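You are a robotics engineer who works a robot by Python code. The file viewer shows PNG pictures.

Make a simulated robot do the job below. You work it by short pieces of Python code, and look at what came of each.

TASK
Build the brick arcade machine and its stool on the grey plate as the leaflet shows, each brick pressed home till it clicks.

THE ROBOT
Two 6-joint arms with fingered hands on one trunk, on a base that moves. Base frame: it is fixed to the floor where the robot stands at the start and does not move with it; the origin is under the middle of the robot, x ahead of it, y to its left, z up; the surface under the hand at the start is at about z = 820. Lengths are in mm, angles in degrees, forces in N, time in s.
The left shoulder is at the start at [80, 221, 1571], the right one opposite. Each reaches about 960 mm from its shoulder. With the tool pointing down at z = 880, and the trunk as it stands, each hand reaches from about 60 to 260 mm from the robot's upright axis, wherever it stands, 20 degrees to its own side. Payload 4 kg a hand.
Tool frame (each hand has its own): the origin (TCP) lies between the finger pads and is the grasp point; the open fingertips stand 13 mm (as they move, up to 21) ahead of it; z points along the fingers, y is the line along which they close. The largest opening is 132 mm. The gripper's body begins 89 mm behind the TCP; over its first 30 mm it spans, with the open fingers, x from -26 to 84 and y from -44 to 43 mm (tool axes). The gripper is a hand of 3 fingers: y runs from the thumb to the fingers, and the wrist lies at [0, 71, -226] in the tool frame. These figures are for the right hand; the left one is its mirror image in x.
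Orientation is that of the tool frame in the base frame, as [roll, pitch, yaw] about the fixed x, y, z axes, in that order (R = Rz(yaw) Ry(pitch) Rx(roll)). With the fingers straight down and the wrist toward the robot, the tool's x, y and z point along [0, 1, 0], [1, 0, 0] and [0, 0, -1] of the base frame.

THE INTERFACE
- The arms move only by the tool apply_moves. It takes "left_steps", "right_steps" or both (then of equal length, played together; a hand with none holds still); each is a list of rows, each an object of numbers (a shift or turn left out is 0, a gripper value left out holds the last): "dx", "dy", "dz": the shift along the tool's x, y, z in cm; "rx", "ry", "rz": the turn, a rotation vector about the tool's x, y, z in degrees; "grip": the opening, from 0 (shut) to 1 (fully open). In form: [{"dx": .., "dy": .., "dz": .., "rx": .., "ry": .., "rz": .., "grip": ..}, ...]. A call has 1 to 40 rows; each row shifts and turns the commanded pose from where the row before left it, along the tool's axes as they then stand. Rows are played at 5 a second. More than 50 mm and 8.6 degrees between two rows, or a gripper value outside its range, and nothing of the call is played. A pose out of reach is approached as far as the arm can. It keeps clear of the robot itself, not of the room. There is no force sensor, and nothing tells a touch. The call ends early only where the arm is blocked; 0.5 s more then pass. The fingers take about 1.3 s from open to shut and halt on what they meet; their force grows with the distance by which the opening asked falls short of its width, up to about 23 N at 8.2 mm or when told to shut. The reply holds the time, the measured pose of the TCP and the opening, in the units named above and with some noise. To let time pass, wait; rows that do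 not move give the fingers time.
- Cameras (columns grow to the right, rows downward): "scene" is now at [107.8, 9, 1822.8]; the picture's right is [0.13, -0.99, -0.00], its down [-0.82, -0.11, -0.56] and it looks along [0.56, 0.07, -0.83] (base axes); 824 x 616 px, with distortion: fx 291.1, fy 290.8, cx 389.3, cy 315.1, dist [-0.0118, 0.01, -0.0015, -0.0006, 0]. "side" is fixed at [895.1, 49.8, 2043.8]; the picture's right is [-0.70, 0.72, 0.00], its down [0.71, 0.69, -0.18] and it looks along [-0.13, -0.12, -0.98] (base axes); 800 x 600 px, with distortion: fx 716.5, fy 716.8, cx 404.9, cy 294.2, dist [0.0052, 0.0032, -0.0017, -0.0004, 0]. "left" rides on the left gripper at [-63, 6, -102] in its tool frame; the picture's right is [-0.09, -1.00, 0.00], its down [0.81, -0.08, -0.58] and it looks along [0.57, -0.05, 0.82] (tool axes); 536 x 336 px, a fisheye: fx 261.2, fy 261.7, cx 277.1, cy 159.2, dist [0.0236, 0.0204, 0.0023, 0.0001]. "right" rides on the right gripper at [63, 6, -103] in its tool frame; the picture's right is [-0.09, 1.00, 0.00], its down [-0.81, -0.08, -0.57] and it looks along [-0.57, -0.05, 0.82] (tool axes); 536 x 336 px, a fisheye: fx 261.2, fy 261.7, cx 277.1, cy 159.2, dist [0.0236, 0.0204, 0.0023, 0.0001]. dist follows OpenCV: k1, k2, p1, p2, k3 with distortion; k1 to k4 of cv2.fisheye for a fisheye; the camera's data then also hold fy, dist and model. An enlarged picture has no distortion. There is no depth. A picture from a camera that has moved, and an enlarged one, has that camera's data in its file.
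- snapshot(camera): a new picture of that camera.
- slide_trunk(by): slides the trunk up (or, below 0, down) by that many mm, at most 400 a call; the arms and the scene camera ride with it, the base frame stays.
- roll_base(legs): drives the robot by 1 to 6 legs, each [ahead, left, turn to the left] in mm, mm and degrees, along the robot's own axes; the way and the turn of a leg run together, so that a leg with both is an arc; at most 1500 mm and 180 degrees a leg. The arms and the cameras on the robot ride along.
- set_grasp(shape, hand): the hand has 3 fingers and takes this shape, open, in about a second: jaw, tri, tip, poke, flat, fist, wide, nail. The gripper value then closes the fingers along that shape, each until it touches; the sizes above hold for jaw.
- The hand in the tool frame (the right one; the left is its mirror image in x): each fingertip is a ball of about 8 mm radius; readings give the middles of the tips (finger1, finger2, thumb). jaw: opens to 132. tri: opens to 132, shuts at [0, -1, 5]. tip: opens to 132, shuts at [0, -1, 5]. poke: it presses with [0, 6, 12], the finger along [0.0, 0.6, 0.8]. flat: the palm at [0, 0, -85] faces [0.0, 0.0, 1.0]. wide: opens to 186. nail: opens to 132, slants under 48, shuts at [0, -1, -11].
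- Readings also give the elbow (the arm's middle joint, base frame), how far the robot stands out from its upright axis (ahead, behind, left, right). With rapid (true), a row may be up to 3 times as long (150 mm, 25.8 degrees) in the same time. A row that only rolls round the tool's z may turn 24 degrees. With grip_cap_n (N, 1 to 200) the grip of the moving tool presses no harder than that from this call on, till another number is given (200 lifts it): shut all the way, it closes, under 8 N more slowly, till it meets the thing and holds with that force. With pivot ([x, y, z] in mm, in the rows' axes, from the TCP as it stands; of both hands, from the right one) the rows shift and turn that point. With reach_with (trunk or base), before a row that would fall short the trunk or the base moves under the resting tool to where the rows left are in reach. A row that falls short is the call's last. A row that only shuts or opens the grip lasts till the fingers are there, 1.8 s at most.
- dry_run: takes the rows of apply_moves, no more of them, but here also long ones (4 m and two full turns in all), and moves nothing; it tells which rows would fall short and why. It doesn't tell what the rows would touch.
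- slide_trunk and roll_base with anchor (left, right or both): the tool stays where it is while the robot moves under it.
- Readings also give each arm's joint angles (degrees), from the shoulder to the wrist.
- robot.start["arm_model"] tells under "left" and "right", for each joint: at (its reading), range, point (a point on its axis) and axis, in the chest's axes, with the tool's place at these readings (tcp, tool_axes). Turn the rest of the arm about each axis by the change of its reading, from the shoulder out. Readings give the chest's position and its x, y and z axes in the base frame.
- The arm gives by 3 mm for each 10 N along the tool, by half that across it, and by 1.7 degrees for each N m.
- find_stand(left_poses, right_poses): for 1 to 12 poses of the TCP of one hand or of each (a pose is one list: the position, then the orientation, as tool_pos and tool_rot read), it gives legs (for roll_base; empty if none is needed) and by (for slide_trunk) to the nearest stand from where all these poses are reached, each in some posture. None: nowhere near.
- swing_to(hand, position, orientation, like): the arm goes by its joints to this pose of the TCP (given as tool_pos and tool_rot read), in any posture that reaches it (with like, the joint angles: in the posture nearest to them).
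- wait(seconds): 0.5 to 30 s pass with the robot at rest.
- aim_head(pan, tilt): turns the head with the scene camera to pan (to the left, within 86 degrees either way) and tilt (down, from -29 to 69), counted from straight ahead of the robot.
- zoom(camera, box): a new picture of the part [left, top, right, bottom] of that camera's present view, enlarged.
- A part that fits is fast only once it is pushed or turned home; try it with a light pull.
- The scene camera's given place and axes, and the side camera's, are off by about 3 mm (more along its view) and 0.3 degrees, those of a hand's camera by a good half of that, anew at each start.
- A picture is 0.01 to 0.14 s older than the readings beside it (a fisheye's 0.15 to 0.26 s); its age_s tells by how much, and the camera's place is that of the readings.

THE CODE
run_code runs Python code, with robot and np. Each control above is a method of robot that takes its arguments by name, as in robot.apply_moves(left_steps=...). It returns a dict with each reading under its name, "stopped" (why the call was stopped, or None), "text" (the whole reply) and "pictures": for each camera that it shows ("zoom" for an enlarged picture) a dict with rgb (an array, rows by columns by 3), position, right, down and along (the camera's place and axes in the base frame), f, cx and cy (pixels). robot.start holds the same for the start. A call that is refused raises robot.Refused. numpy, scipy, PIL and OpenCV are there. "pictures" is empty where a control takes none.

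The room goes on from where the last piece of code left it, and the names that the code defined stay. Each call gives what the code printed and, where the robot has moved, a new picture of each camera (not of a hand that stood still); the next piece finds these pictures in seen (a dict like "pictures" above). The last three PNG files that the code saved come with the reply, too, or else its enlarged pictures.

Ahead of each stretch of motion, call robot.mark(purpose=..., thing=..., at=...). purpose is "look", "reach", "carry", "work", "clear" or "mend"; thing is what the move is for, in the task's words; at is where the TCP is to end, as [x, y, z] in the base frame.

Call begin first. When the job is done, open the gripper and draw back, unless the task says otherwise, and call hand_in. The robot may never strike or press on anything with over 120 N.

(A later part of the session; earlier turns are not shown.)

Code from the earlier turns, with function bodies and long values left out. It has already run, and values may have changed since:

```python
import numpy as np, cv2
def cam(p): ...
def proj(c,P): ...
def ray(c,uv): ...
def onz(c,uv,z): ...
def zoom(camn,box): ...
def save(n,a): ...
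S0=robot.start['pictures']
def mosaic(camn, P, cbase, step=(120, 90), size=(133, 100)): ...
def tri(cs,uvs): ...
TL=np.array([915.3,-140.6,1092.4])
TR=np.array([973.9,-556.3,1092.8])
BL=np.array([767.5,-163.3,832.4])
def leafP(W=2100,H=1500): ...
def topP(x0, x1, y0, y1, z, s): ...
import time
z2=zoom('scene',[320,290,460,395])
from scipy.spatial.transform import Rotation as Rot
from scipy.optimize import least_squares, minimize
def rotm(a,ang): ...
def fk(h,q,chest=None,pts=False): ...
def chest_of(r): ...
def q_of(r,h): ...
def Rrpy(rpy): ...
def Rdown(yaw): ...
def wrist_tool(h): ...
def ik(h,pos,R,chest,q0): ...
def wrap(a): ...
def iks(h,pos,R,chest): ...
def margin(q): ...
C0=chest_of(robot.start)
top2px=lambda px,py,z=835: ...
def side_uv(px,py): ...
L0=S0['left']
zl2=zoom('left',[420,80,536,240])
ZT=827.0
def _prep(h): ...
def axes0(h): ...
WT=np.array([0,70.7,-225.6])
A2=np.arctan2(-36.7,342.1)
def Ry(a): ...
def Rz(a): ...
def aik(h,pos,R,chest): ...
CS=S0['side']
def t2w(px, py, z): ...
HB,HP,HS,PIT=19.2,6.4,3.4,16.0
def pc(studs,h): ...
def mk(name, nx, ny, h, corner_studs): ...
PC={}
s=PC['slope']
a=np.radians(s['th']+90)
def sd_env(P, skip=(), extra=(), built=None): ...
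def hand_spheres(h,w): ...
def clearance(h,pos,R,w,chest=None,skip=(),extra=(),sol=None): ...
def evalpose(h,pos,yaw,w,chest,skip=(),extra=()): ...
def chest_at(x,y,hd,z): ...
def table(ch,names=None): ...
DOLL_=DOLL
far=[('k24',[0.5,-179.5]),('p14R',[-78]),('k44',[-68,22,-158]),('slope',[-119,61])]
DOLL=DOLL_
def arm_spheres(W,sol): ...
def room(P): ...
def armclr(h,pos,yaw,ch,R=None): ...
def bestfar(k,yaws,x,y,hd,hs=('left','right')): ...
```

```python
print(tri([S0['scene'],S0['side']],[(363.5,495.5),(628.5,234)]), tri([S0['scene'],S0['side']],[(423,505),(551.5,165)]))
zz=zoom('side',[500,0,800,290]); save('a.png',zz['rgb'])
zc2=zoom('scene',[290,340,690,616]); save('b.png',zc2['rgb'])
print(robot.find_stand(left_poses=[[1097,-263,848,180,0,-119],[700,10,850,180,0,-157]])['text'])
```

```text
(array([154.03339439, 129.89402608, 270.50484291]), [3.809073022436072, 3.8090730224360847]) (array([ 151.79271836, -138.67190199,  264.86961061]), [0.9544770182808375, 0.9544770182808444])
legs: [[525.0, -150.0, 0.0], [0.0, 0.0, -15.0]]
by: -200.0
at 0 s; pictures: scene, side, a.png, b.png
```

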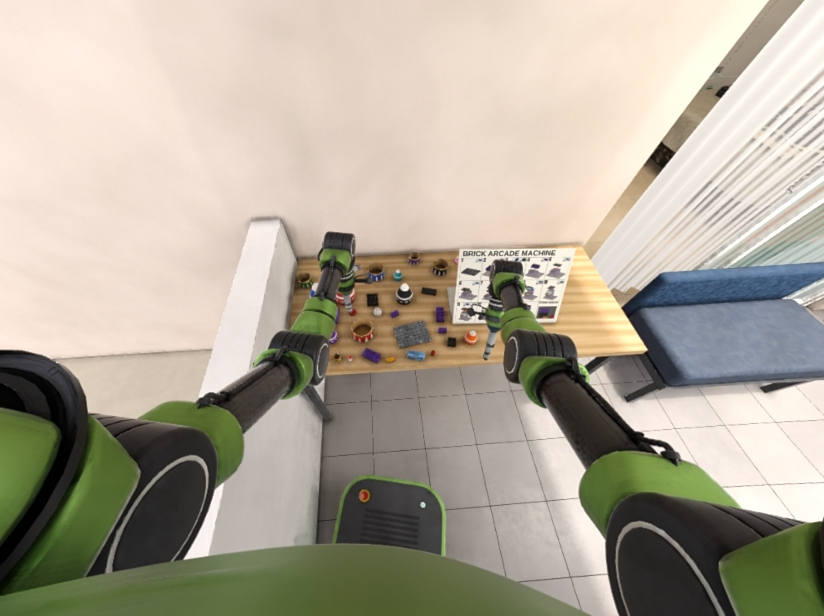

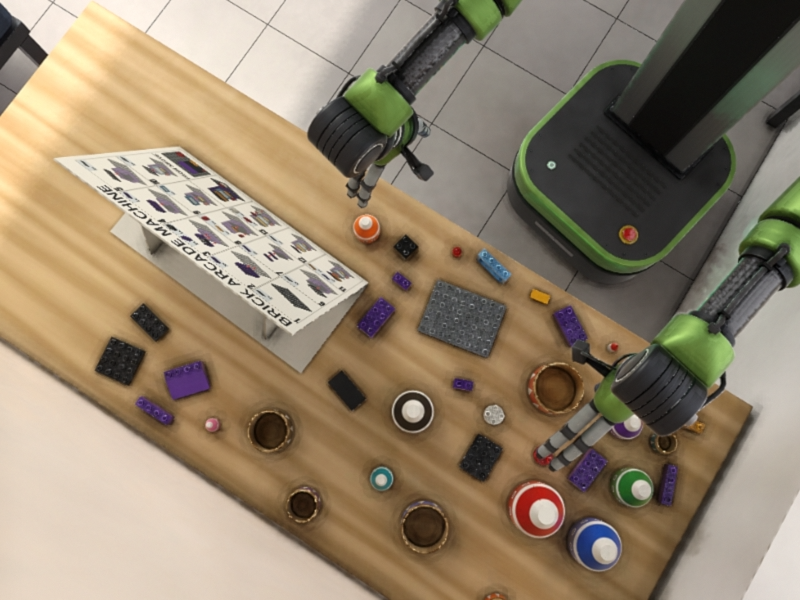

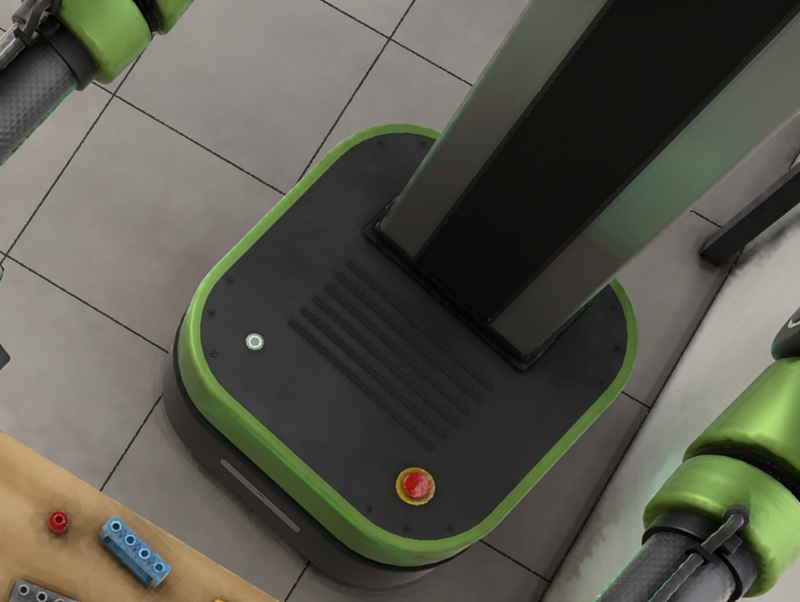

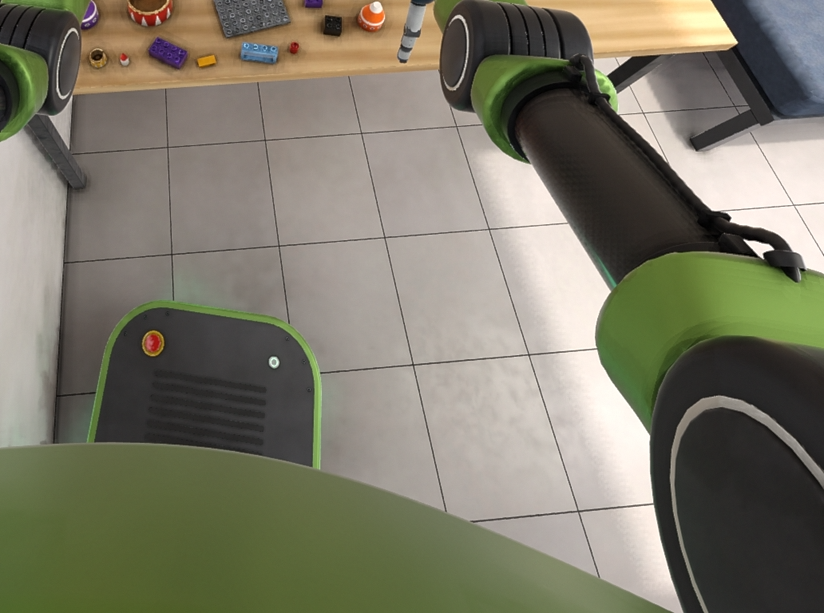

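```python
print('column',onz(zz,[(382,228),(525,355)],262).round())
print('base',onz(zz,[(185,370),(400,555),(630,345),(400,125),(280,475)],255).round())
print('leg foot',onz(zc2,[(80,185),(30,125)],0).round(), 'bench',onz(zz,[(710,255)],0).round())
ZS=list(range(1400,1590,20))
def bz(h,k,yaw,x,y,hd,zs=ZS):
    p=PC[k]; best=(-999,0)
    for z in zs:
        ch=chest_at(x,y,hd,z)
        mg,cl=armclr(h,np.array([p['x'],p['y'],ZT+21]),yaw,ch)
        if mg<-50: continue
        mg2,cl2=armclr(h,np.array([p['x'],p['y'],ZT+90]),yaw,ch)
        sc=min(mg*3,cl,mg2*3)
        if sc>best[0]: best=(round(sc),z)
    return best
REQ=[('k24',[0.5,-179.5],'U'),('p14R',[-78,102],'V'),('k44',[-68,22,-158],'A'),('slope',[-119,61],'U'),('p14L',[29.5],'V'),('o14',[-72,108],'V'),('p24L',[-86,94],'U'),('k34',[102,-77],'U'),('ktile',[-3,177],'U'),('otile',[-66,114],'V'),('win',[0,180],'U')]
def placeok(h,g,x,y,hd):
    ys={'U':[22.8,-157.2],'V':[-67.2,112.8],'A':[22.8,-157.2,-67.2,112.8]}[g]
    return max(min(3*armclr(h,np.array([700,10,z]),yaw,chest_at(x,y,hd,1580))[0] for z in(850,990)) for yaw in ys)
t0=time.time(); RES=[]
for hd in(-30,-20,-10,0,10):
  for x in(440,480,520,560):
    for y in(-150,-100,-50,0,50):
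        pk={(h,g):placeok(h,g,x,y,hd) for h in('left','right') for g in'UVA'}
        sc=[]
        for k,yaws,g in REQ:
            b=max((min(bz(h,k,yaw,x,y,hd,ZS[::3])[0],pk[h,g]),h[0]) for h in('left','right') for yaw in yaws)
            sc.append(b)
            if b[0]<5: break
        RES.append((min(s[0] for s in sc),x,y,hd,[(round(a),b) for a,b in sc]))
RES.sort(key=lambda r:-r[0])
for r in RES[:10]: print(r)
print(time.time()-t0)
```

```text
column [[ -75. -125.  262.]
 [ -72.  115.  262.]]
base [[ 237. -178.  255.]
 [ 228.  172.  255.]
 [-179.  202.  255.]
 [-203. -203.  255.]
 [ 255.   -1.  255.]]
leg foot [[526. 436.   0.]
 [685. 636.   0.]] bench [-520.  219.    0.]
(20, 560, 50, -10, [(32, 'r'), (29, 'r'), (42, 'r'), (28, 'l'), (58, 'l'), (28, 'r'), (45, 'r'), (70, 'r'), (65, 'l'), (47, 'l'), (20, 'l')])
(19, 560, 50, 0, [(24, 'r'), (45, 'r'), (43, 'r'), (21, 'l'), (49, 'l'), (32, 'l'), (62, 'r'), (62, 'r'), (25, 'l'), (49, 'l'), (19, 'l')])
(13, 560, 0, -20, [(17, 'r'), (40, 'l'), (25, 'r'), (23, 'l'), (31, 'r'), (13, 'r'), (28, 'l'), (78, 'r'), (52, 'l'), (14, 'r'), (40, 'r')])
(13, 560, 0, 0, [(24, 'r'), (40, 'r'), (43, 'r'), (15, 'l'), (47, 'r'), (33, 'l'), (61, 'r'), (72, 'r'), (15, 'l'), (42, 'l'), (13, 'l')])
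(12, 560, 50, -20, [(12, 'r'), (36, 'r'), (21, 'r'), (26, 'l'), (34, 'r'), (15, 'r'), (29, 'r'), (79, 'r'), (65, 'l'), (34, 'l'), (66, 'r')])
(12, 520, 50, -10, [(12, 'r'), (36, 'r'), (21, 'r'), (12, 'l'), (64, 'r'), (26, 'l'), (59, 'r'), (78, 'r'), (30, 'r'), (45, 'l'), (70, 'r')])
(11, 560, -150, 0, [(21, 'l'), (21, 'l'), (38, 'r'), (14, 'l'), (42, 'l'), (32, 'l'), (30, 'l'), (95, 'r'), (30, 'l'), (48, 'r'), (11, 'r')])
(10, 480, -100, -10, [(20, 'r'), (19, 'l'), (11, 'r'), (10, 'l'), (58, 'l'), (29, 'l'), (51, 'l'), (104, 'r'), (51, 'l'), (40, 'l'), (54, 'r')])
(10, 520, -100, -10, [(33, 'l'), (38, 'l'), (29, 'l'), (10, 'l'), (38, 'l'), (23, 'l'), (36, 'l'), (92, 'r'), (36, 'l'), (37, 'l'), (17, 'r')])
(10, 480, -150, 0, [(17, 'l'), (10, 'l'), (13, 'r'), (10, 'r'), (56, 'l'), (25, 'l'), (56, 'l'), (109, 'r'), (56, 'l'), (32, 'r'), (52, 'l')])
8.897836923599243
at 0 s; pictures: none, as the robot has not moved
```

```python
for i in range(5):
    r=robot.snapshot(camera='right'); p=r['pictures']['right']; print(p['position'],p['right'],p['along'],p['age_s'])
print(r.keys()); print(r['text'])
r=robot.dry_run(right_steps=[dict(dz=-5)]); print(r['text']); print(r.keys())
for b in([237,140,317,190],[250,140,304,174],[100,100,189,156]):
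    z=zoom('right',b); print(b,z['rgb'].shape,{k:v for k,v in z.items() if k!='rgb'})
```

```text
[ 634.9 -174.  1088.1] [ 0.9958 -0.0917 -0.0017] [-0.0541 -0.5722 -0.8184] 0.183
[ 634.9 -174.  1088.1] [ 0.9958 -0.0917 -0.0017] [-0.0541 -0.5722 -0.8184] 0.183
[ 634.9 -174.  1088.1] [ 0.9958 -0.0917 -0.0017] [-0.0541 -0.5722 -0.8184] 0.183
[ 634.9 -174.  1088.1] [ 0.9958 -0.0917 -0.0017] [-0.0541 -0.5722 -0.8184] 0.183
[ 634.9 -174.  1088.1] [ 0.9958 -0.0917 -0.0017] [-0.0541 -0.5722 -0.8184] 0.183
dict_keys(['stopped', 'text', 'taken', 'pictures'])
taken
right hand would fall short: row 1 (row 1: joint 5 at its end (1 is at the shoulder); short by 50.0 mm and 0.0 degrees; no clear posture reaches the last pose from here; it does with the base 424.0 mm ahead and 424.0 to the left; it does with the tool turned by [0.0, -30.0, 0.0] degrees about the base axes; with reach_with the robot looks for a place from which the rows are in reach)
right fingertips at the last pose, as now bent (base frame): [[699.0, -226.0, 1032.0], [699.0, -250.0, 1032.0], [550.0, -238.0, 1033.0]]
dict_keys(['stopped', 'text', 'right hand would fall short', 'right fingertips at the last pose, as now bent (base frame)', 'pictures'])
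[237, 140, 317, 190] (536, 536, 3) {'position': array([ 634.9, -174. , 1088.1]), 'right': array([ 0.9958, -0.0917, -0.0017]), 'down': array([-0.074 , -0.815 ,  0.5747]), 'along': array([-0.0541, -0.5722, -0.8184]), 'f': 1730.1, 'cx': 268.2, 'cy': 228.8, 'age_s': 0.183}
[250, 140, 304, 174] (536, 536, 3) {'position': array([ 634.9, -174. , 1088.1]), 'right': array([ 0.9958, -0.0917, -0.0017]), 'down': array([-0.074 , -0.815 ,  0.5747]), 'along': array([-0.0541, -0.5722, -0.8184]), 'f': 1999.5, 'cx': 268.7, 'cy': 284.4, 'age_s': 0.183}
[100, 100, 189, 156] (536, 536, 3) {'position': array([ 634.9, -174. , 1088.1]), 'right': array([ 0.9958, -0.0917, -0.0017]), 'down': array([-0.074 , -0.815 ,  0.5747]), 'along': array([-0.0541, -0.5722, -0.8184]), 'f': 1180.5, 'cx': 948.6, 'cy': 433.6, 'age_s': 0.183}
at 0 s; pictures: scene, side, 066_zoom.png, 067_zoom.png, 068_zoom.png
```

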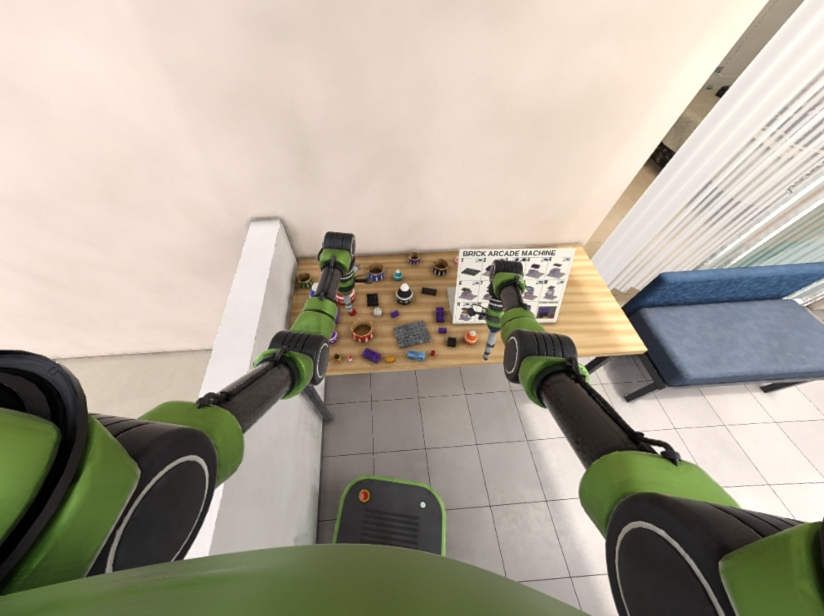

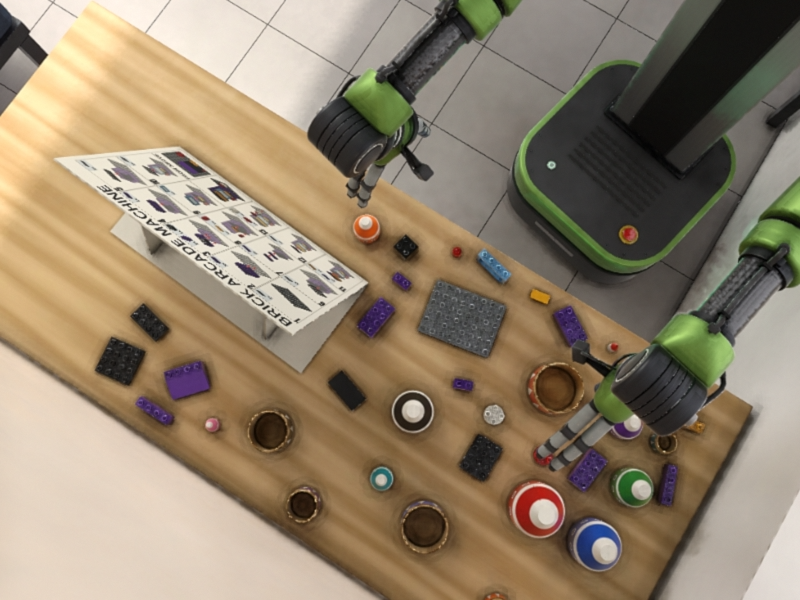

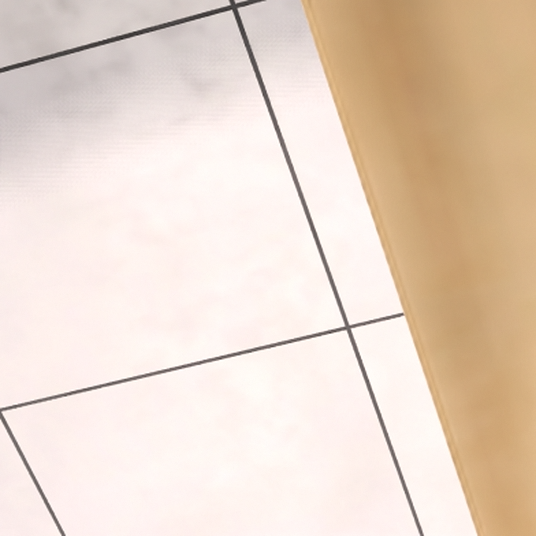

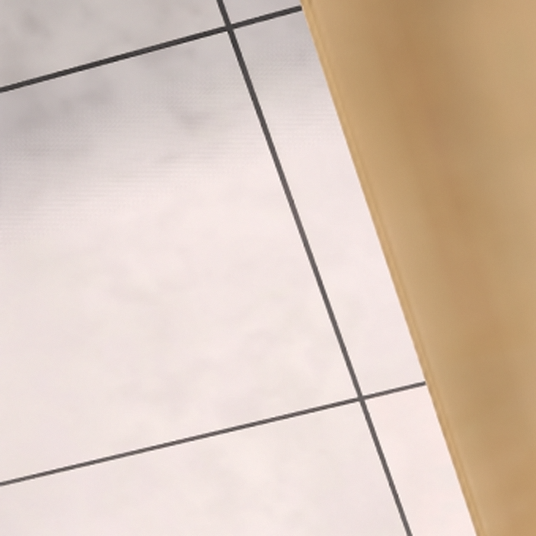

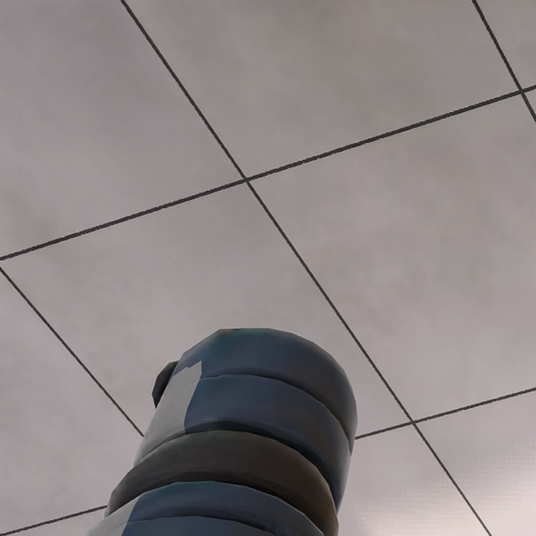

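```python
def zoom_at(camn,P,half,cbase=None):
    c=cbase if cbase is not None else robot.snapshot(camera=camn)['pictures'][camn]
    uv=proj(c,np.asarray(P,float)); H,W=c['rgb'].shape[:2]; hw=half; hh=half*H/W
    b=[uv[0]-hw,uv[1]-hh,uv[0]+hw,uv[1]+hh]
    if b[0]<0: b[2]-=b[0]; b[0]=0
    if b[1]<0: b[3]-=b[1]; b[1]=0
    if b[2]>W: b[0]-=b[2]-W; b[2]=W
    if b[3]>H: b[1]-=b[3]-H; b[3]=H
    return zoom(camn,np.round(b))
zp=zoom_at('side',[698,-5,835],66,CS); save('a.png',cv2.resize(zp['rgb'],None,fx=2,fy=2,interpolation=cv2.INTER_CUBIC))
zq=zoom_at('left',[740,315,840],44,L0); save('b.png',cv2.resize(zq['rgb'],None,fx=2,fy=2,interpolation=cv2.INTER_CUBIC))
```

```text
at 0 s; pictures: a.png, b.png
```

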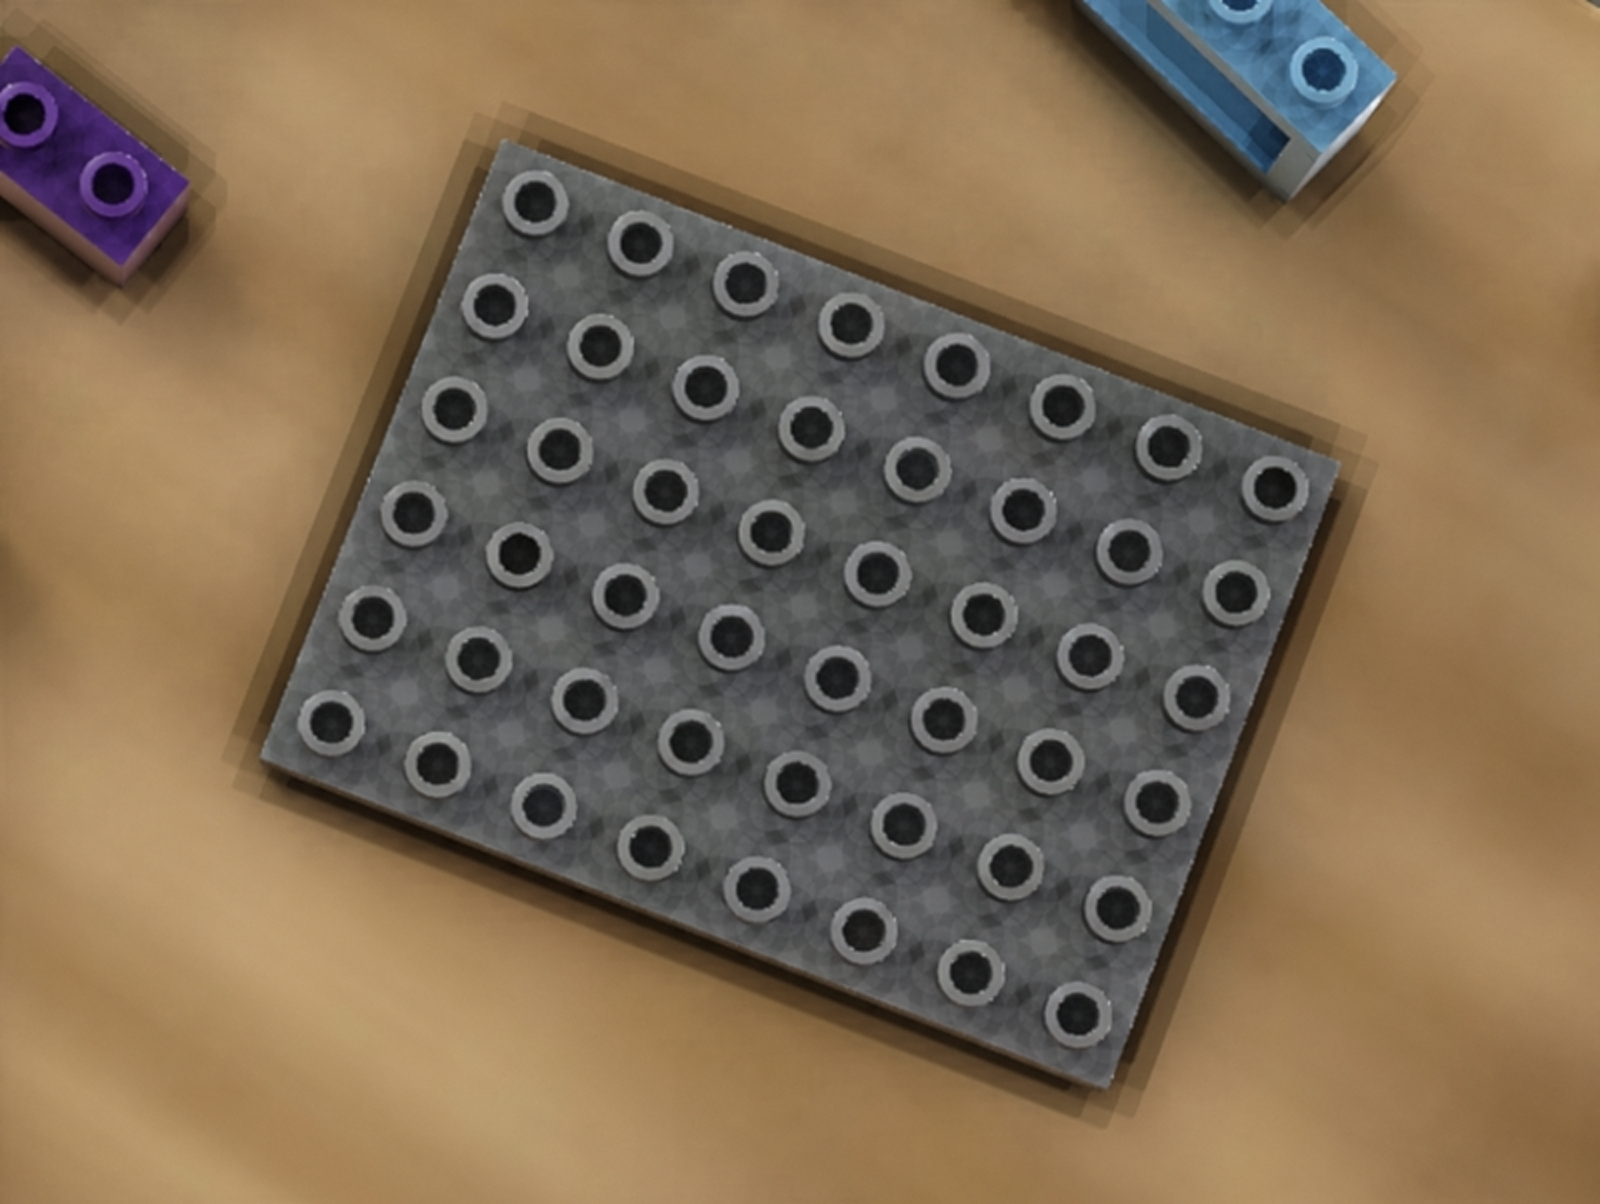

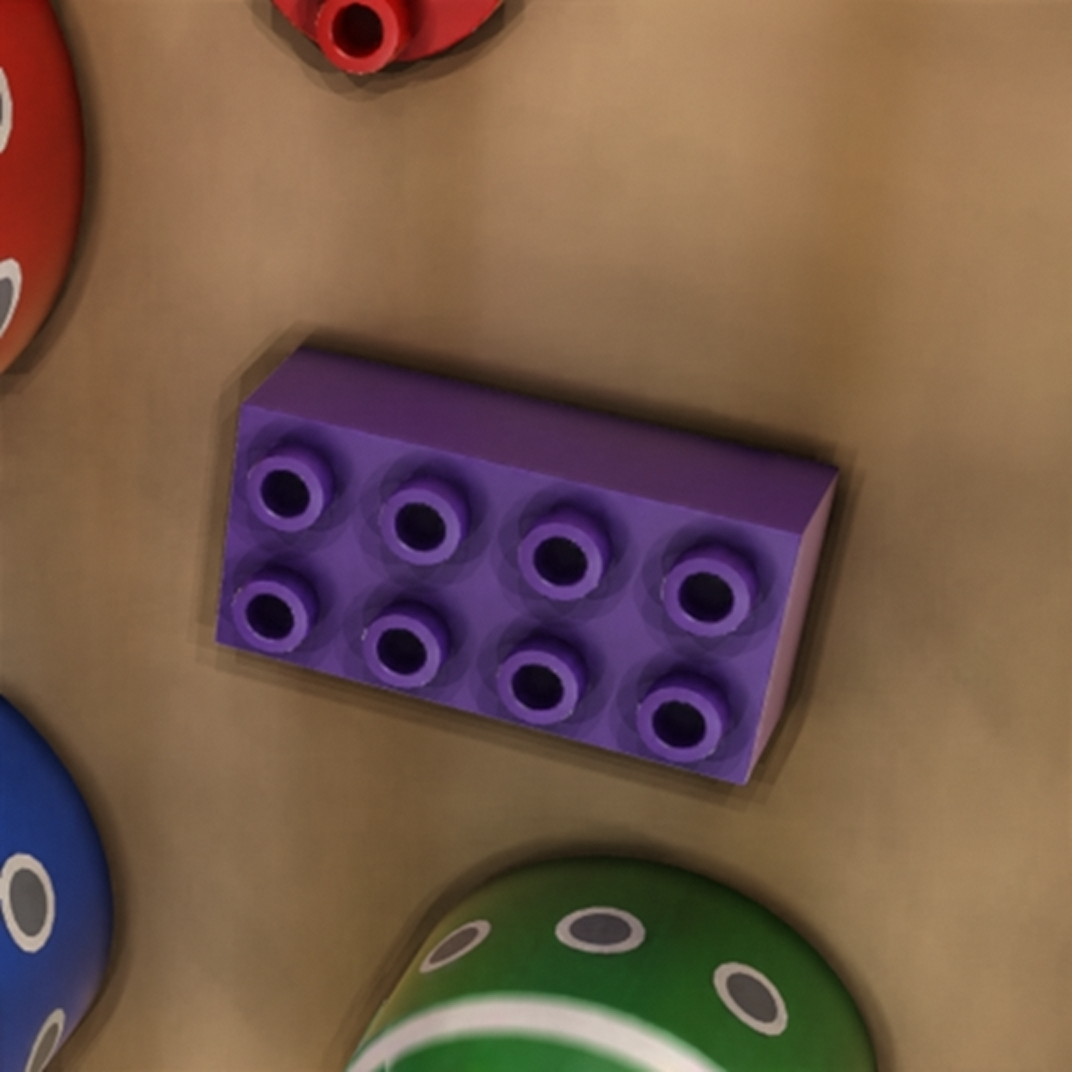

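```python
from scipy.ndimage import map_coordinates
DIM=dict(P=16.0,gap=0.1,ro=4.7,ri=2.95,hs=4.4,HB=19.2,HP=6.4)
SPEC={'p24':(4,2,3,'b'),'p12':(2,1,3,'b'),'k22':(2,2,3,'b'),'k24':(4,2,1,'b'),'k34':(4,3,1,'b'),'p14':(4,1,3,'b'),'o14':(4,1,3,'b'),'win':(4,1,6,'b'),'k44':(4,4,1,'b'),
 'slo':(4,3,3,'s'),'pla':(8,6,1,'b'),'oti':(2,1,1,'t'),'kti':(4,2,1,'t'),'r11':(1,1,3,'r'),'w22':(2,2,3,'r'),'r22':(2,2,1,'r')}
def spec(n): 
    nx,ny,k,t=SPEC[n[:3]]; h=DIM['HP'] if k==1 else DIM['HB']*k/3
    if n=='plate': h=DIM.get('HBASE',h)
    return nx,ny,h,t
def mkT(R,p): T=np.eye(4); T[:3,:3]=R; T[:3,3]=p; return T
def Tz(x,y,z,th): return mkT(Rz(np.radians(th)),[x,y,z])
def xf(T,P): return np.asarray(P)@T[:3,:3].T+T[:3,3]
def inv(T): return mkT(T[:3,:3].T,-T[:3,:3].T@T[:3,3])
def studs(n):
    nx,ny,h,t=spec(n); P=DIM['P']
    if t=='t': return np.zeros((0,2))
    S=np.array([((i-(nx-1)/2)*P,(j-(ny-1)/2)*P) for i in range(nx) for j in range(ny)])
    return S[S[:,1]<-P/2] if t=='s' else S
LIP=3.5
def edges(n,step=1.5,nc=20):
    nx,ny,h,t=spec(n); P=DIM['P']; a=nx*P/2-DIM['gap']; b=ny*P/2-DIM['gap']; Ps=[];Ts=[];K=[]
    def line(p,q,k):
        p=np.array(p,float);q=np.array(q,float);L=np.linalg.norm(q-p); m=max(2,int(round((nx*P if abs(q[0]-p[0])>1 else ny*P if abs(q[1]-p[1])>1 else SPEC[n[:3]][2]*6.4)/step)))
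        for s in np.linspace(0.8/L,1-0.8/L,m): Ps.append(p+(q-p)*s);Ts.append((q-p)/L);K.append(k)
    def circ(x,y,z,r,k,m):
        for s in np.arange(m)*2*np.pi/m: Ps.append([x+r*np.cos(s),y+r*np.sin(s),z]);Ts.append([-np.sin(s),np.cos(s),0]);K.append(k)
    C=[(-a,-b),(a,-b),(a,b),(-a,b)]
    if t=='r': circ(0,0,h,a,0,24*nx+12); circ(0,0,0,a,1,24*nx+12)
    elif t=='s':
        yb=-b+P-DIM['gap']
        for i in range(4): line((*C[i],0),(*C[(i+1)%4],0),1); line((*C[i],0),(*C[i],h if i<2 else LIP),2)
        line((-a,-b,h),(a,-b,h),0); line((-a,b,LIP),(a,b,LIP),0)
        for s in(-a,a): line((s,-b,h),(s,yb,h),0); line((s,yb,h),(s,b,LIP),0)
    else:
        for i in range(4):
            line((*C[i],h),(*C[(i+1)%4],h),0); line((*C[i],0),(*C[(i+1)%4],0),1); line((*C[i],0),(*C[i],h),2)
    for x,y in studs(n):
        circ(x,y,h+DIM['hs'],DIM['ri'],3,nc); circ(x,y,h+DIM['hs'],DIM['ro'],4,nc)
    return np.array(Ps),np.array(Ts),np.array(K)
def hit_cyl(O,D,x,y,r,z0,z1):
    ox=O[:,0]-x; oy=O[:,1]-y; A=D[:,0]**2+D[:,1]**2+1e-12; B=ox*D[:,0]+oy*D[:,1]; Cc=ox*ox+oy*oy-r*r; q=B*B-A*Cc; sq=np.sqrt(np.maximum(q,0))
    dz=np.where(np.abs(D[:,2])<1e-9,1e-9,D[:,2]); ta=(z0-O[:,2])/dz; tb=(z1-O[:,2])/dz
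    t0=np.maximum(np.maximum((-B-sq)/A,np.minimum(ta,tb)),0); t1=np.minimum(np.minimum((-B+sq)/A,np.maximum(ta,tb)),1)
    return (q>0)&(t1>t0)
def occluded(P,cpos,n,T,e=0.08):
    nx,ny,h,t=spec(n); Ti=inv(T); O=xf(Ti,P); D=xf(Ti,cpos)-O; a=nx*8-DIM['gap']-e; b=ny*8-DIM['gap']-e
    if t=='r': occ=hit_cyl(O,D,0,0,a,max(e,0.05),h-e)
    else:
        pl=[([1,0,0],a),([-1,0,0],a),([0,1,0],b),([0,-1,0],b),([0,0,1],h-e),([0,0,-1],-e)]
        if t=='s': s=(h-LIP)/32; pl.append(([0,s,1],h-8*s-e))
        t0=np.zeros(len(O)); t1=np.ones(len(O))
        for nn,d in pl:
            nn=np.array(nn,float); den=D@nn; den=np.where(np.abs(den)<1e-9,1e-9,den); tt=(d-O@nn)/den
            t0=np.where(den<0,np.maximum(t0,tt),t0); t1=np.where(den>0,np.minimum(t1,tt),t1)
        occ=t1>t0
    for x,y in studs(n): occ|=hit_cyl(O,D,x,y,DIM['ro']-e+0.3*(e<0),h-1,h+DIM['hs']-e)
    return occ
def occ_spheres(P,cpos,S):
    if S is None or len(S)==0: return np.zeros(len(P),bool)
    D=P-cpos; L=np.linalg.norm(D,axis=1); U=D/L[:,None]; Q=S[:,:3]-cpos; t=np.clip(U@Q.T,0,L[:,None]); d2=(Q*Q).sum(1)[None]-2*t*(U@Q.T)+t*t
    keep=np.linalg.norm(Q,axis=1)>S[:,3]+1
    return ((d2<S[None,:,3]**2)&keep[None]).any(1)
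def prep(v,sig=0.8):
    if 'lab' not in v:
        a=np.sqrt(v['rgb'].astype(np.float32)+4)*16; v['lab']=cv2.GaussianBlur(a,(0,0),sig)
    return v['lab']
def measure(v,P,Tg,K,rng,vis):
    im=prep(v); H,W=im.shape[:2]
    uv=proj(v,P); t2=proj(v,P+0.05*Tg)-uv; ln=np.linalg.norm(t2,axis=1); sc=v['f']/np.linalg.norm(P-v['position'],axis=1)
    nr=np.stack([t2[:,1],-t2[:,0]],1)/(ln[:,None]+1e-9)
    ok=vis&(uv[:,0]>4)&(uv[:,0]<W-5)&(uv[:,1]>4)&(uv[:,1]<H-5)&(ln/0.05>0.15*sc)&((P-v['position'])@v['along']>10)
    idx=np.where(ok)[0]
    if len(idx)==0: return idx,np.zeros((0,2)),np.zeros((0,2)),np.zeros(0),np.zeros(0)
    rp=max(2.0,rng*np.median(sc[idx])); s=np.arange(-np.ceil(rp)-1,np.ceil(rp)+1.01,0.5)
    pr=0
    for o in(-1.2,0,1.2):
        Q=uv[idx,None]+s[None,:,None]*nr[idx,None]+o*np.stack([-nr[idx,1],nr[idx,0]],1)[:,None]
        pr=pr+cv2.remap(im,Q[...,0].astype(np.float32),Q[...,1].astype(np.float32),cv2.INTER_LINEAR,borderMode=cv2.BORDER_REPLICATE)/3
    g=pr[:,2:]-pr[:,:-2]; s1=s[1:-1]; mag=np.linalg.norm(g,axis=2); lum=g.sum(2)/np.sqrt(3)
    # polarity for rings: outward direction in the picture
    out3=np.cross(Tg[idx],getattr(measure,'up',np.array([0,0,1.]))); o2=proj(v,P[idx]+0.05*out3)-uv[idx]; sg=np.sign((o2*nr[idx]).sum(1))
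    k=K[idx]; mag=np.where((k==3)[:,None],np.maximum(lum*sg[:,None],0),mag); mag=np.where((k==4)[:,None],np.maximum(-lum*sg[:,None],0),mag)
    j=np.argmax(mag*np.exp(-0.5*(s1/(rp*1.0))**2),1); edge=(j==0)|(j==len(s1)-1); j=np.clip(j,1,len(s1)-2); ar=np.arange(len(j))
    a,b,c=mag[ar,j-1],mag[ar,j],mag[ar,j+1]; den=a-2*b+c; off=np.where(den<-1e-6,0.5*(a-c)/np.minimum(den,-1e-6),0); off=np.clip(off,-1,1)
    d=s1[j]+off*0.5; w=np.clip((b-1.5)/8,0,1)*(~edge)
    return idx,uv[idx]+d[:,None]*nr[idx],nr[idx],w,sc[idx]
KW=np.array([1,0.5,0.8,1,0.7])
def dT(p): return mkT(Rot.from_rotvec(np.radians(p[3:])).as_matrix(),p[:3])
def gather(views,objs,others,rng):
    M=[]
    for vi,v in enumerate(views):
        for oi,(n,T) in enumerate(objs):
            Pm,Tg,K=edges(n); P=xf(T,Pm); vis=~occ_spheres(P,v['position'],v.get('occ'))
            for oj,(n2,T2) in enumerate(list(objs)+list(others)):
                if oj==oi or np.linalg.norm(T2[:3,3]-T[:3,3])<220: vis&=~occluded(P,v['position'],n2,T2,0.08 if oj==oi or oj<len(objs) else -0.0)
            idx,q,nr,w,sc=measure(v,P,Tg@T[:3,:3].T,K,rng,vis); w=w*KW[K[idx]]*v.get('w',1); m=w>0
            M.append(dict(vi=vi,oi=oi,idx=idx[m],Pm=Pm[idx[m]],q=q[m],nr=nr[m],w=w[m],sc=sc[m],K=K[idx[m]],nvis=len(idx)))
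    return M
def fit(views,objs,T,free=(0,1,5),others=(),rngs=(2.5,1.5,0.8,0.5,0.4),prior=None):
    # objs: list of (name, local T) rigid in frame T
    free=list(free); T0=T.copy()
    for rng in rngs:
        M=gather(views,[(n,T@Tl) for n,Tl in objs],others,rng)
        def res(x):
            p=np.zeros(6); p[free]=x; Tn=T@dT(p); r=[((proj(views[m['vi']],xf(Tn@objs[m['oi']][1],m['Pm']))-m['q'])*m['nr']).sum(1)*np.sqrt(m['w']) for m in M]
            if prior is not None:
                D=inv(T0)@Tn; e=np.r_[D[:3,3],np.degrees(Rot.from_matrix(D[:3,:3]).as_rotvec())]; r+= [np.repeat(e/np.array(prior)/10,100)]
            return np.concatenate(r)
        scm=np.median(np.concatenate([m['sc'] for m in M]))
        s=least_squares(res,np.zeros(len(free)),loss='cauchy',f_scale=max(0.4,rng*scm*0.25),x_scale=1.0,diff_step=None)
        p=np.zeros(6); p[free]=s.x; T=T@dT(p)
    r=s.fun; J=s.jac
    try: sd=np.sqrt(np.diag(np.linalg.inv(J.T@J)))*1.5
    except: sd=None
    return T,dict(n=sum(len(m['w']) for m in M),nvis=sum(m['nvis'] for m in M),med=round(float(np.median(np.abs(r))),2),sd=None if sd is None else sd.round(2).tolist())
def overlay(v,objs,others=(),k=2,col=(0,255,0)):
    im=cv2.resize(v['rgb'],None,fx=k,fy=k,interpolation=cv2.INTER_CUBIC).copy()
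    for oi,(n,T) in enumerate(objs):
        Pm,Tg,K=edges(n); P=xf(T,Pm); vis=~occ_spheres(P,v['position'],v.get('occ'))&((P-v['position'])@v['along']>10)
        for n2,T2 in list(objs)+list(others): vis&=~occluded(P,v['position'],n2,T2)
        for u in (proj(v,P[vis])+0.5)*k-0.5:
            if abs(u[0])<1e4 and abs(u[1])<1e4: cv2.circle(im,(int(u[0]*16),int(u[1]*16)),14,col,-1,cv2.LINE_AA,4)
    return im
def pstr(T): 
    e=Rot.from_matrix(T[:3,:3]).as_euler('xyz',degrees=True); return '[%.2f %.2f %.2f | %.2f %.2f %.2f]'%(*T[:3,3],*e)
I4=np.eye(4)
TPL=Tz(698.5,-4.8,ZT,-67.5)
TPL,inf=fit([zp],[('plate',I4)],TPL,free=(0,1,2,5)); print(pstr(TPL),inf)
p=PC['p24L']; T=Tz(p['x'],p['y'],ZT,p['th'])
T,inf=fit([zq],[('p24L',I4)],T,free=(0,1,5),rngs=(4,3,2,1.5,1)); T,inf=fit([zq],[('p24L',I4)],T,free=range(6),rngs=(1.5,1,0.6,0.4)); print(pstr(T),inf)
save('a.png',overlay(zp,[('plate',TPL)])); save('b.png',overlay(zq,[('p24L',T)]))
```

```text
[698.29 -4.69 822.45 | 0.00 0.00 -67.35] {'n': 2305, 'nvis': 2306, 'med': 0.19, 'sd': [0.02, 0.08, 0.45, 0.02]}
[741.42 324.48 815.26 | 0.66 -0.38 4.45] {'n': 551, 'nvis': 551, 'med': 0.3, 'sd': [0.12, 0.28, 0.46, 0.28, 0.22, 0.14]}
at 0 s; pictures: a.png, b.png
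```

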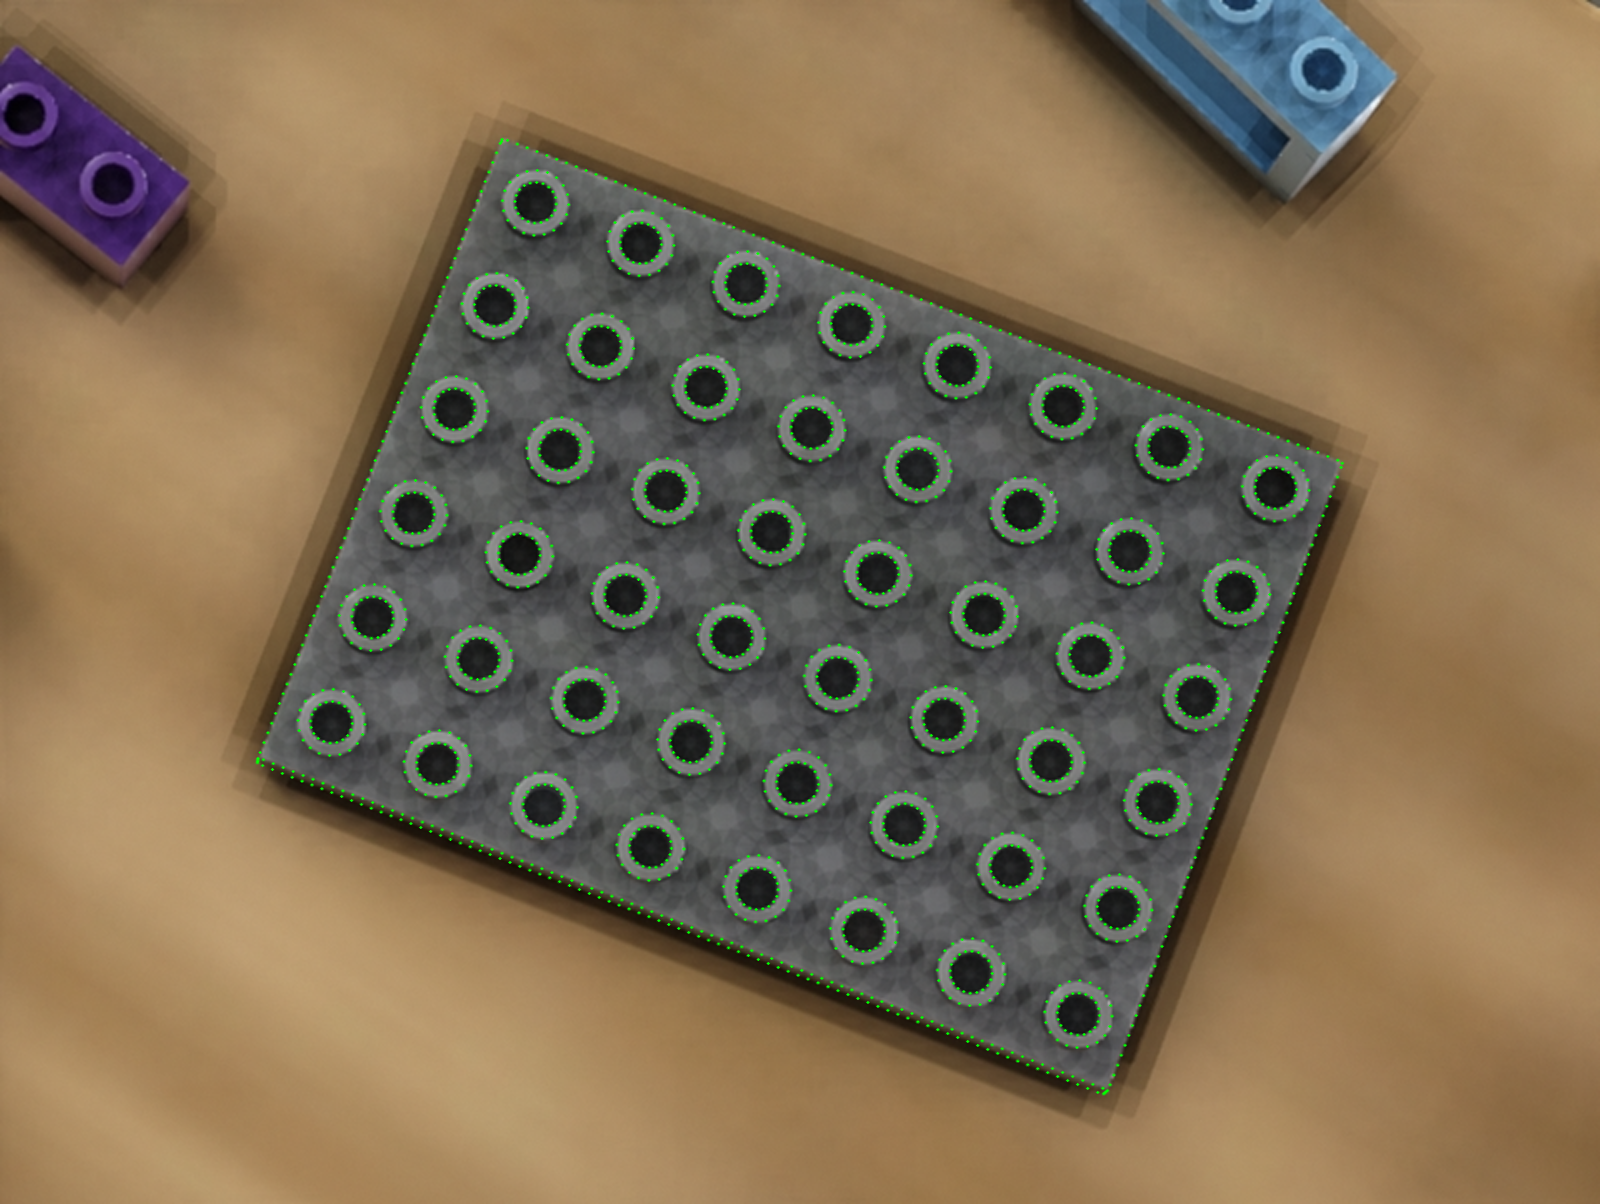

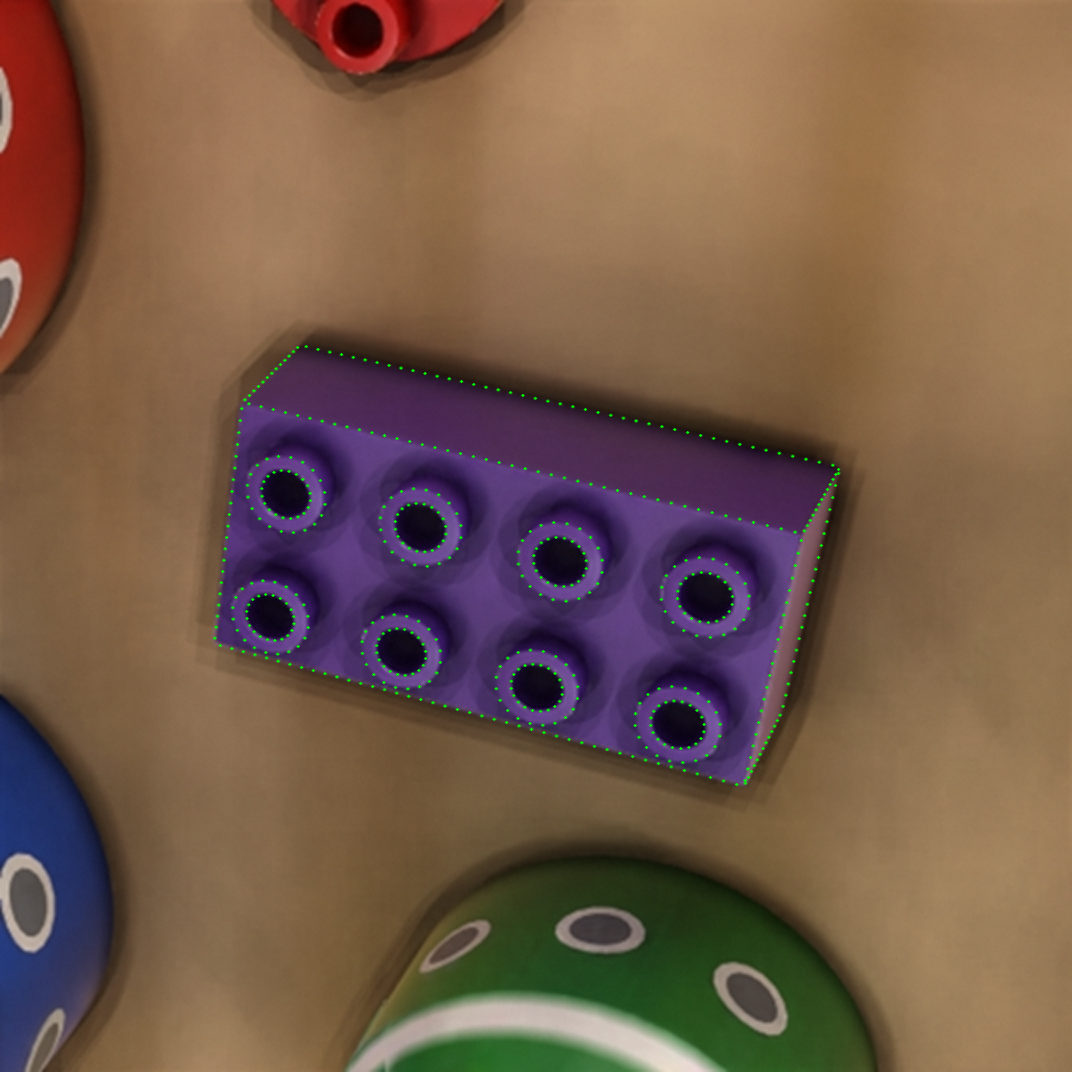

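```python
def coarse(v,objs,T,others=(),rad=8):
    im=prep(v); gx=cv2.Sobel(im,cv2.CV_32F,1,0)/8; gy=cv2.Sobel(im,cv2.CV_32F,0,1)/8; H,W=im.shape[:2]
    U=[];N=[]
    for n,Tl in objs:
        Pm,Tg,K=edges(n); Tw=T@Tl; P=xf(Tw,Pm); vis=~occ_spheres(P,v['position'],v.get('occ'))
        for n2,T2 in [(a,T@b) for a,b in objs]+list(others): vis&=~occluded(P,v['position'],n2,T2)
        uv=proj(v,P); t2=proj(v,P+0.05*Tg@Tw[:3,:3].T)-uv; nr=np.stack([t2[:,1],-t2[:,0]],1); nr/=np.linalg.norm(nr,axis=1,keepdims=True)+1e-9
        U.append(uv[vis]);N.append(nr[vis])
    U=np.vstack(U);N=np.vstack(N)
    if len(U)>400: i=np.random.RandomState(0).choice(len(U),400,replace=False); U=U[i];N=N[i]
    D=np.linalg.norm(T[:3,3]-v['position']); sc=v['f']/D; R=int(rad*sc); st=max(1,int(sc*0.25))
    gx=cv2.GaussianBlur(gx,(0,0),max(1,sc*0.25)); gy=cv2.GaussianBlur(gy,(0,0),max(1,sc*0.25))
    sh=np.array([(a,b) for a in range(-R,R+1,st) for b in range(-R,R+1,st)]); S=np.zeros(len(sh))
    for u,nn in zip(np.round(U).astype(int),N):
        x=u[0]+sh[:,0]; y=u[1]+sh[:,1]; ok=(x>=0)&(x<W)&(y>=0)&(y<H); x=np.clip(x,0,W-1); y=np.clip(y,0,H-1)
        S+=np.minimum(np.linalg.norm(gx[y,x]*nn[0]+gy[y,x]*nn[1],axis=1),8)*ok
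    b=sh[np.argmax(S)]; c=xf(T@objs[0][1],[0,0,spec(objs[0][0])[2]]); c2=onz(v,proj(v,c)+b,c[2]); T=T.copy(); T[:3,3]+=c2-c
    return T,float(S.max()/len(U))
PT={k:Tz(p['x'],p['y'],822,p['th']) for k,p in PC.items()}
OBS=[]
def observe(camn,cbase,k,T,half,tag,rad=9,free=(0,1,2,5)):
    v=zoom_at(camn,xf(T,[0,0,spec(k)[2]/2]),half,cbase); T1,s=coarse(v,[(k,I4)],T,rad=rad)
    T1,inf=fit([v],[(k,I4)],T1,free=(0,1,5),rngs=(2,1.5,1)); T1,inf=fit([v],[(k,I4)],T1,free=free,rngs=(1,0.7,0.5),prior=[5,5,5,1,1,5])
    m=gather([v],[(k,T1)],(),0.5)[0]
    return dict(cam=tag,k=k,v=v,T=T1,m=m,inf=inf,s=s)
SC0=S0['scene']
for k in PT:
    if k in('o14','r22','p24F'): continue
    OBS.append(observe('side',CS,k,PT[k],66,'side'))
for k in('plate','p24R','p24F','p12L','p12R','k22','k34','win','w22','otile','ktile'):
    OBS.append(observe('scene',SC0,k,PT[k],68,'scene0',rad=11))
for k in('p24L','p24F','r22','p14L'):
    OBS.append(observe('left',L0,k,PT[k],44,'left'))
for o in OBS: print(o['cam'],o['k'],pstr(o['T']),o['inf']['n'],o['inf']['nvis'],o['inf']['med'],round(o['s'],1))
def sheet(L,name,cols=6,size=300):
    T=[]
    for o in L:
        im=overlay(o['v'],[(o['k'],o['T'])],k=2); c=(proj(o['v'],xf(o['T'],[0,0,10]))*2).astype(int); sc=o['v']['f']/np.linalg.norm(o['T'][:3,3]-o['v']['position']); r=int(2*sc*(max(spec(o['k'])[:2])*10+10))
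        im=cv2.copyMakeBorder(im,r,r,r,r,cv2.BORDER_CONSTANT); T.append(cv2.resize(im[c[1]:c[1]+2*r,c[0]:c[0]+2*r],(size,size),interpolation=cv2.INTER_AREA))
    while len(T)%cols: T.append(np.zeros_like(T[0]))
    save(name,np.vstack([np.hstack(T[i:i+cols]) for i in range(0,len(T),cols)]))
sheet(OBS,'a.png',cols=7,size=280)
```

```text
side p24R [800.31 -111.16 818.87 | 0.00 0.00 4.82] 536 536 0.06 7.6
side p24L [738.82 316.93 817.68 | 0.00 0.00 4.61] 551 551 0.07 7.7
side p12L [779.47 74.01 817.46 | 0.00 0.00 -56.54] 176 176 0.01 7.4
side p12R [724.10 -124.29 813.52 | 0.00 0.00 -84.73] 215 215 0.02 7.3
side k22 [675.26 -161.74 810.82 | 0.00 0.00 -90.78] 324 325 0.04 7.2
side k24 [1076.96 -384.68 819.81 | 0.00 0.00 -89.17] 512 524 0.04 6.7
side k34 [845.95 177.79 822.66 | 0.00 0.00 13.00] 703 705 0.04 6.8
side p14L [664.16 427.22 819.75 | 0.00 0.00 29.85] 343 343 0.02 7.2
side p14R [1170.42 -266.16 817.73 | 0.00 0.00 -77.75] 361 361 0.03 7.6
side win [597.55 -27.31 818.91 | 0.00 0.00 -90.74] 399 401 0.02 7.8
side k44 [1155.47 -370.05 823.42 | 0.00 0.00 -68.82] 897 911 0.07 6.9
side slope [1098.40 -264.27 820.67 | 0.00 0.00 -28.86] 488 488 0.03 7.6
side plate [698.29 -4.69 822.53 | 0.00 0.00 -67.35] 2305 2306 0.13 8.0
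side otile [575.46 65.68 815.71 | 0.00 0.00 -67.86] 108 108 0.02 7.7
side ktile [923.46 -59.98 822.18 | 0.00 0.00 -94.87] 192 192 0.0 6.1
side r11 [621.33 -90.83 820.23 | 0.00 0.00 -126.59] 96 96 0.01 7.8
side w22 [780.56 145.36 818.35 | 0.00 0.00 -100.21] 244 245 0.01 7.9
scene0 plate [699.50 -4.00 826.79 | 0.00 0.00 -67.44] 2378 2379 0.17 7.4
scene0 p24R [806.93 -111.29 819.85 | 0.00 0.00 4.57] 540 551 0.04 7.3
scene0 p24F [587.01 139.08 818.82 | 0.00 0.00 -110.92] 549 551 0.05 7.3
scene0 p12L [787.03 74.88 818.45 | 0.00 0.00 -57.25] 208 215 0.02 7.2
scene0 p12R [732.50 -123.47 817.47 | 0.00 0.00 -84.90] 209 215 0.02 7.3
scene0 k22 [685.10 -160.92 815.53 | 0.00 0.00 -91.12] 314 325 0.07 7.0
scene0 k34 [853.17 179.31 819.37 | 0.00 0.00 12.87] 651 672 0.05 7.3
scene0 win [600.85 -26.27 824.96 | 0.00 0.00 -90.72] 393 393 0.03 7.6
scene0 w22 [786.25 146.17 821.27 | 0.00 0.00 -100.76] 238 241 0.01 7.1
scene0 otile [581.61 66.80 821.08 | 0.00 0.00 -67.99] 108 108 0.0 7.9
scene0 ktile [931.15 -60.28 818.71 | 0.00 0.00 -94.91] 185 185 0.0 7.8
left p24L [741.15 323.92 815.85 | 0.00 0.00 4.59] 551 551 0.08 6.5
left p24F [578.51 133.74 815.17 | 0.00 0.00 -110.78] 286 496 0.03 3.9
left r22 [771.72 254.80 819.18 | 0.00 0.00 -99.67] 192 241 0.01 5.1
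left p14L [665.94 435.72 814.91 | 0.00 0.00 29.88] 343 350 0.11 6.6
at 0 s; pictures: a.png
```

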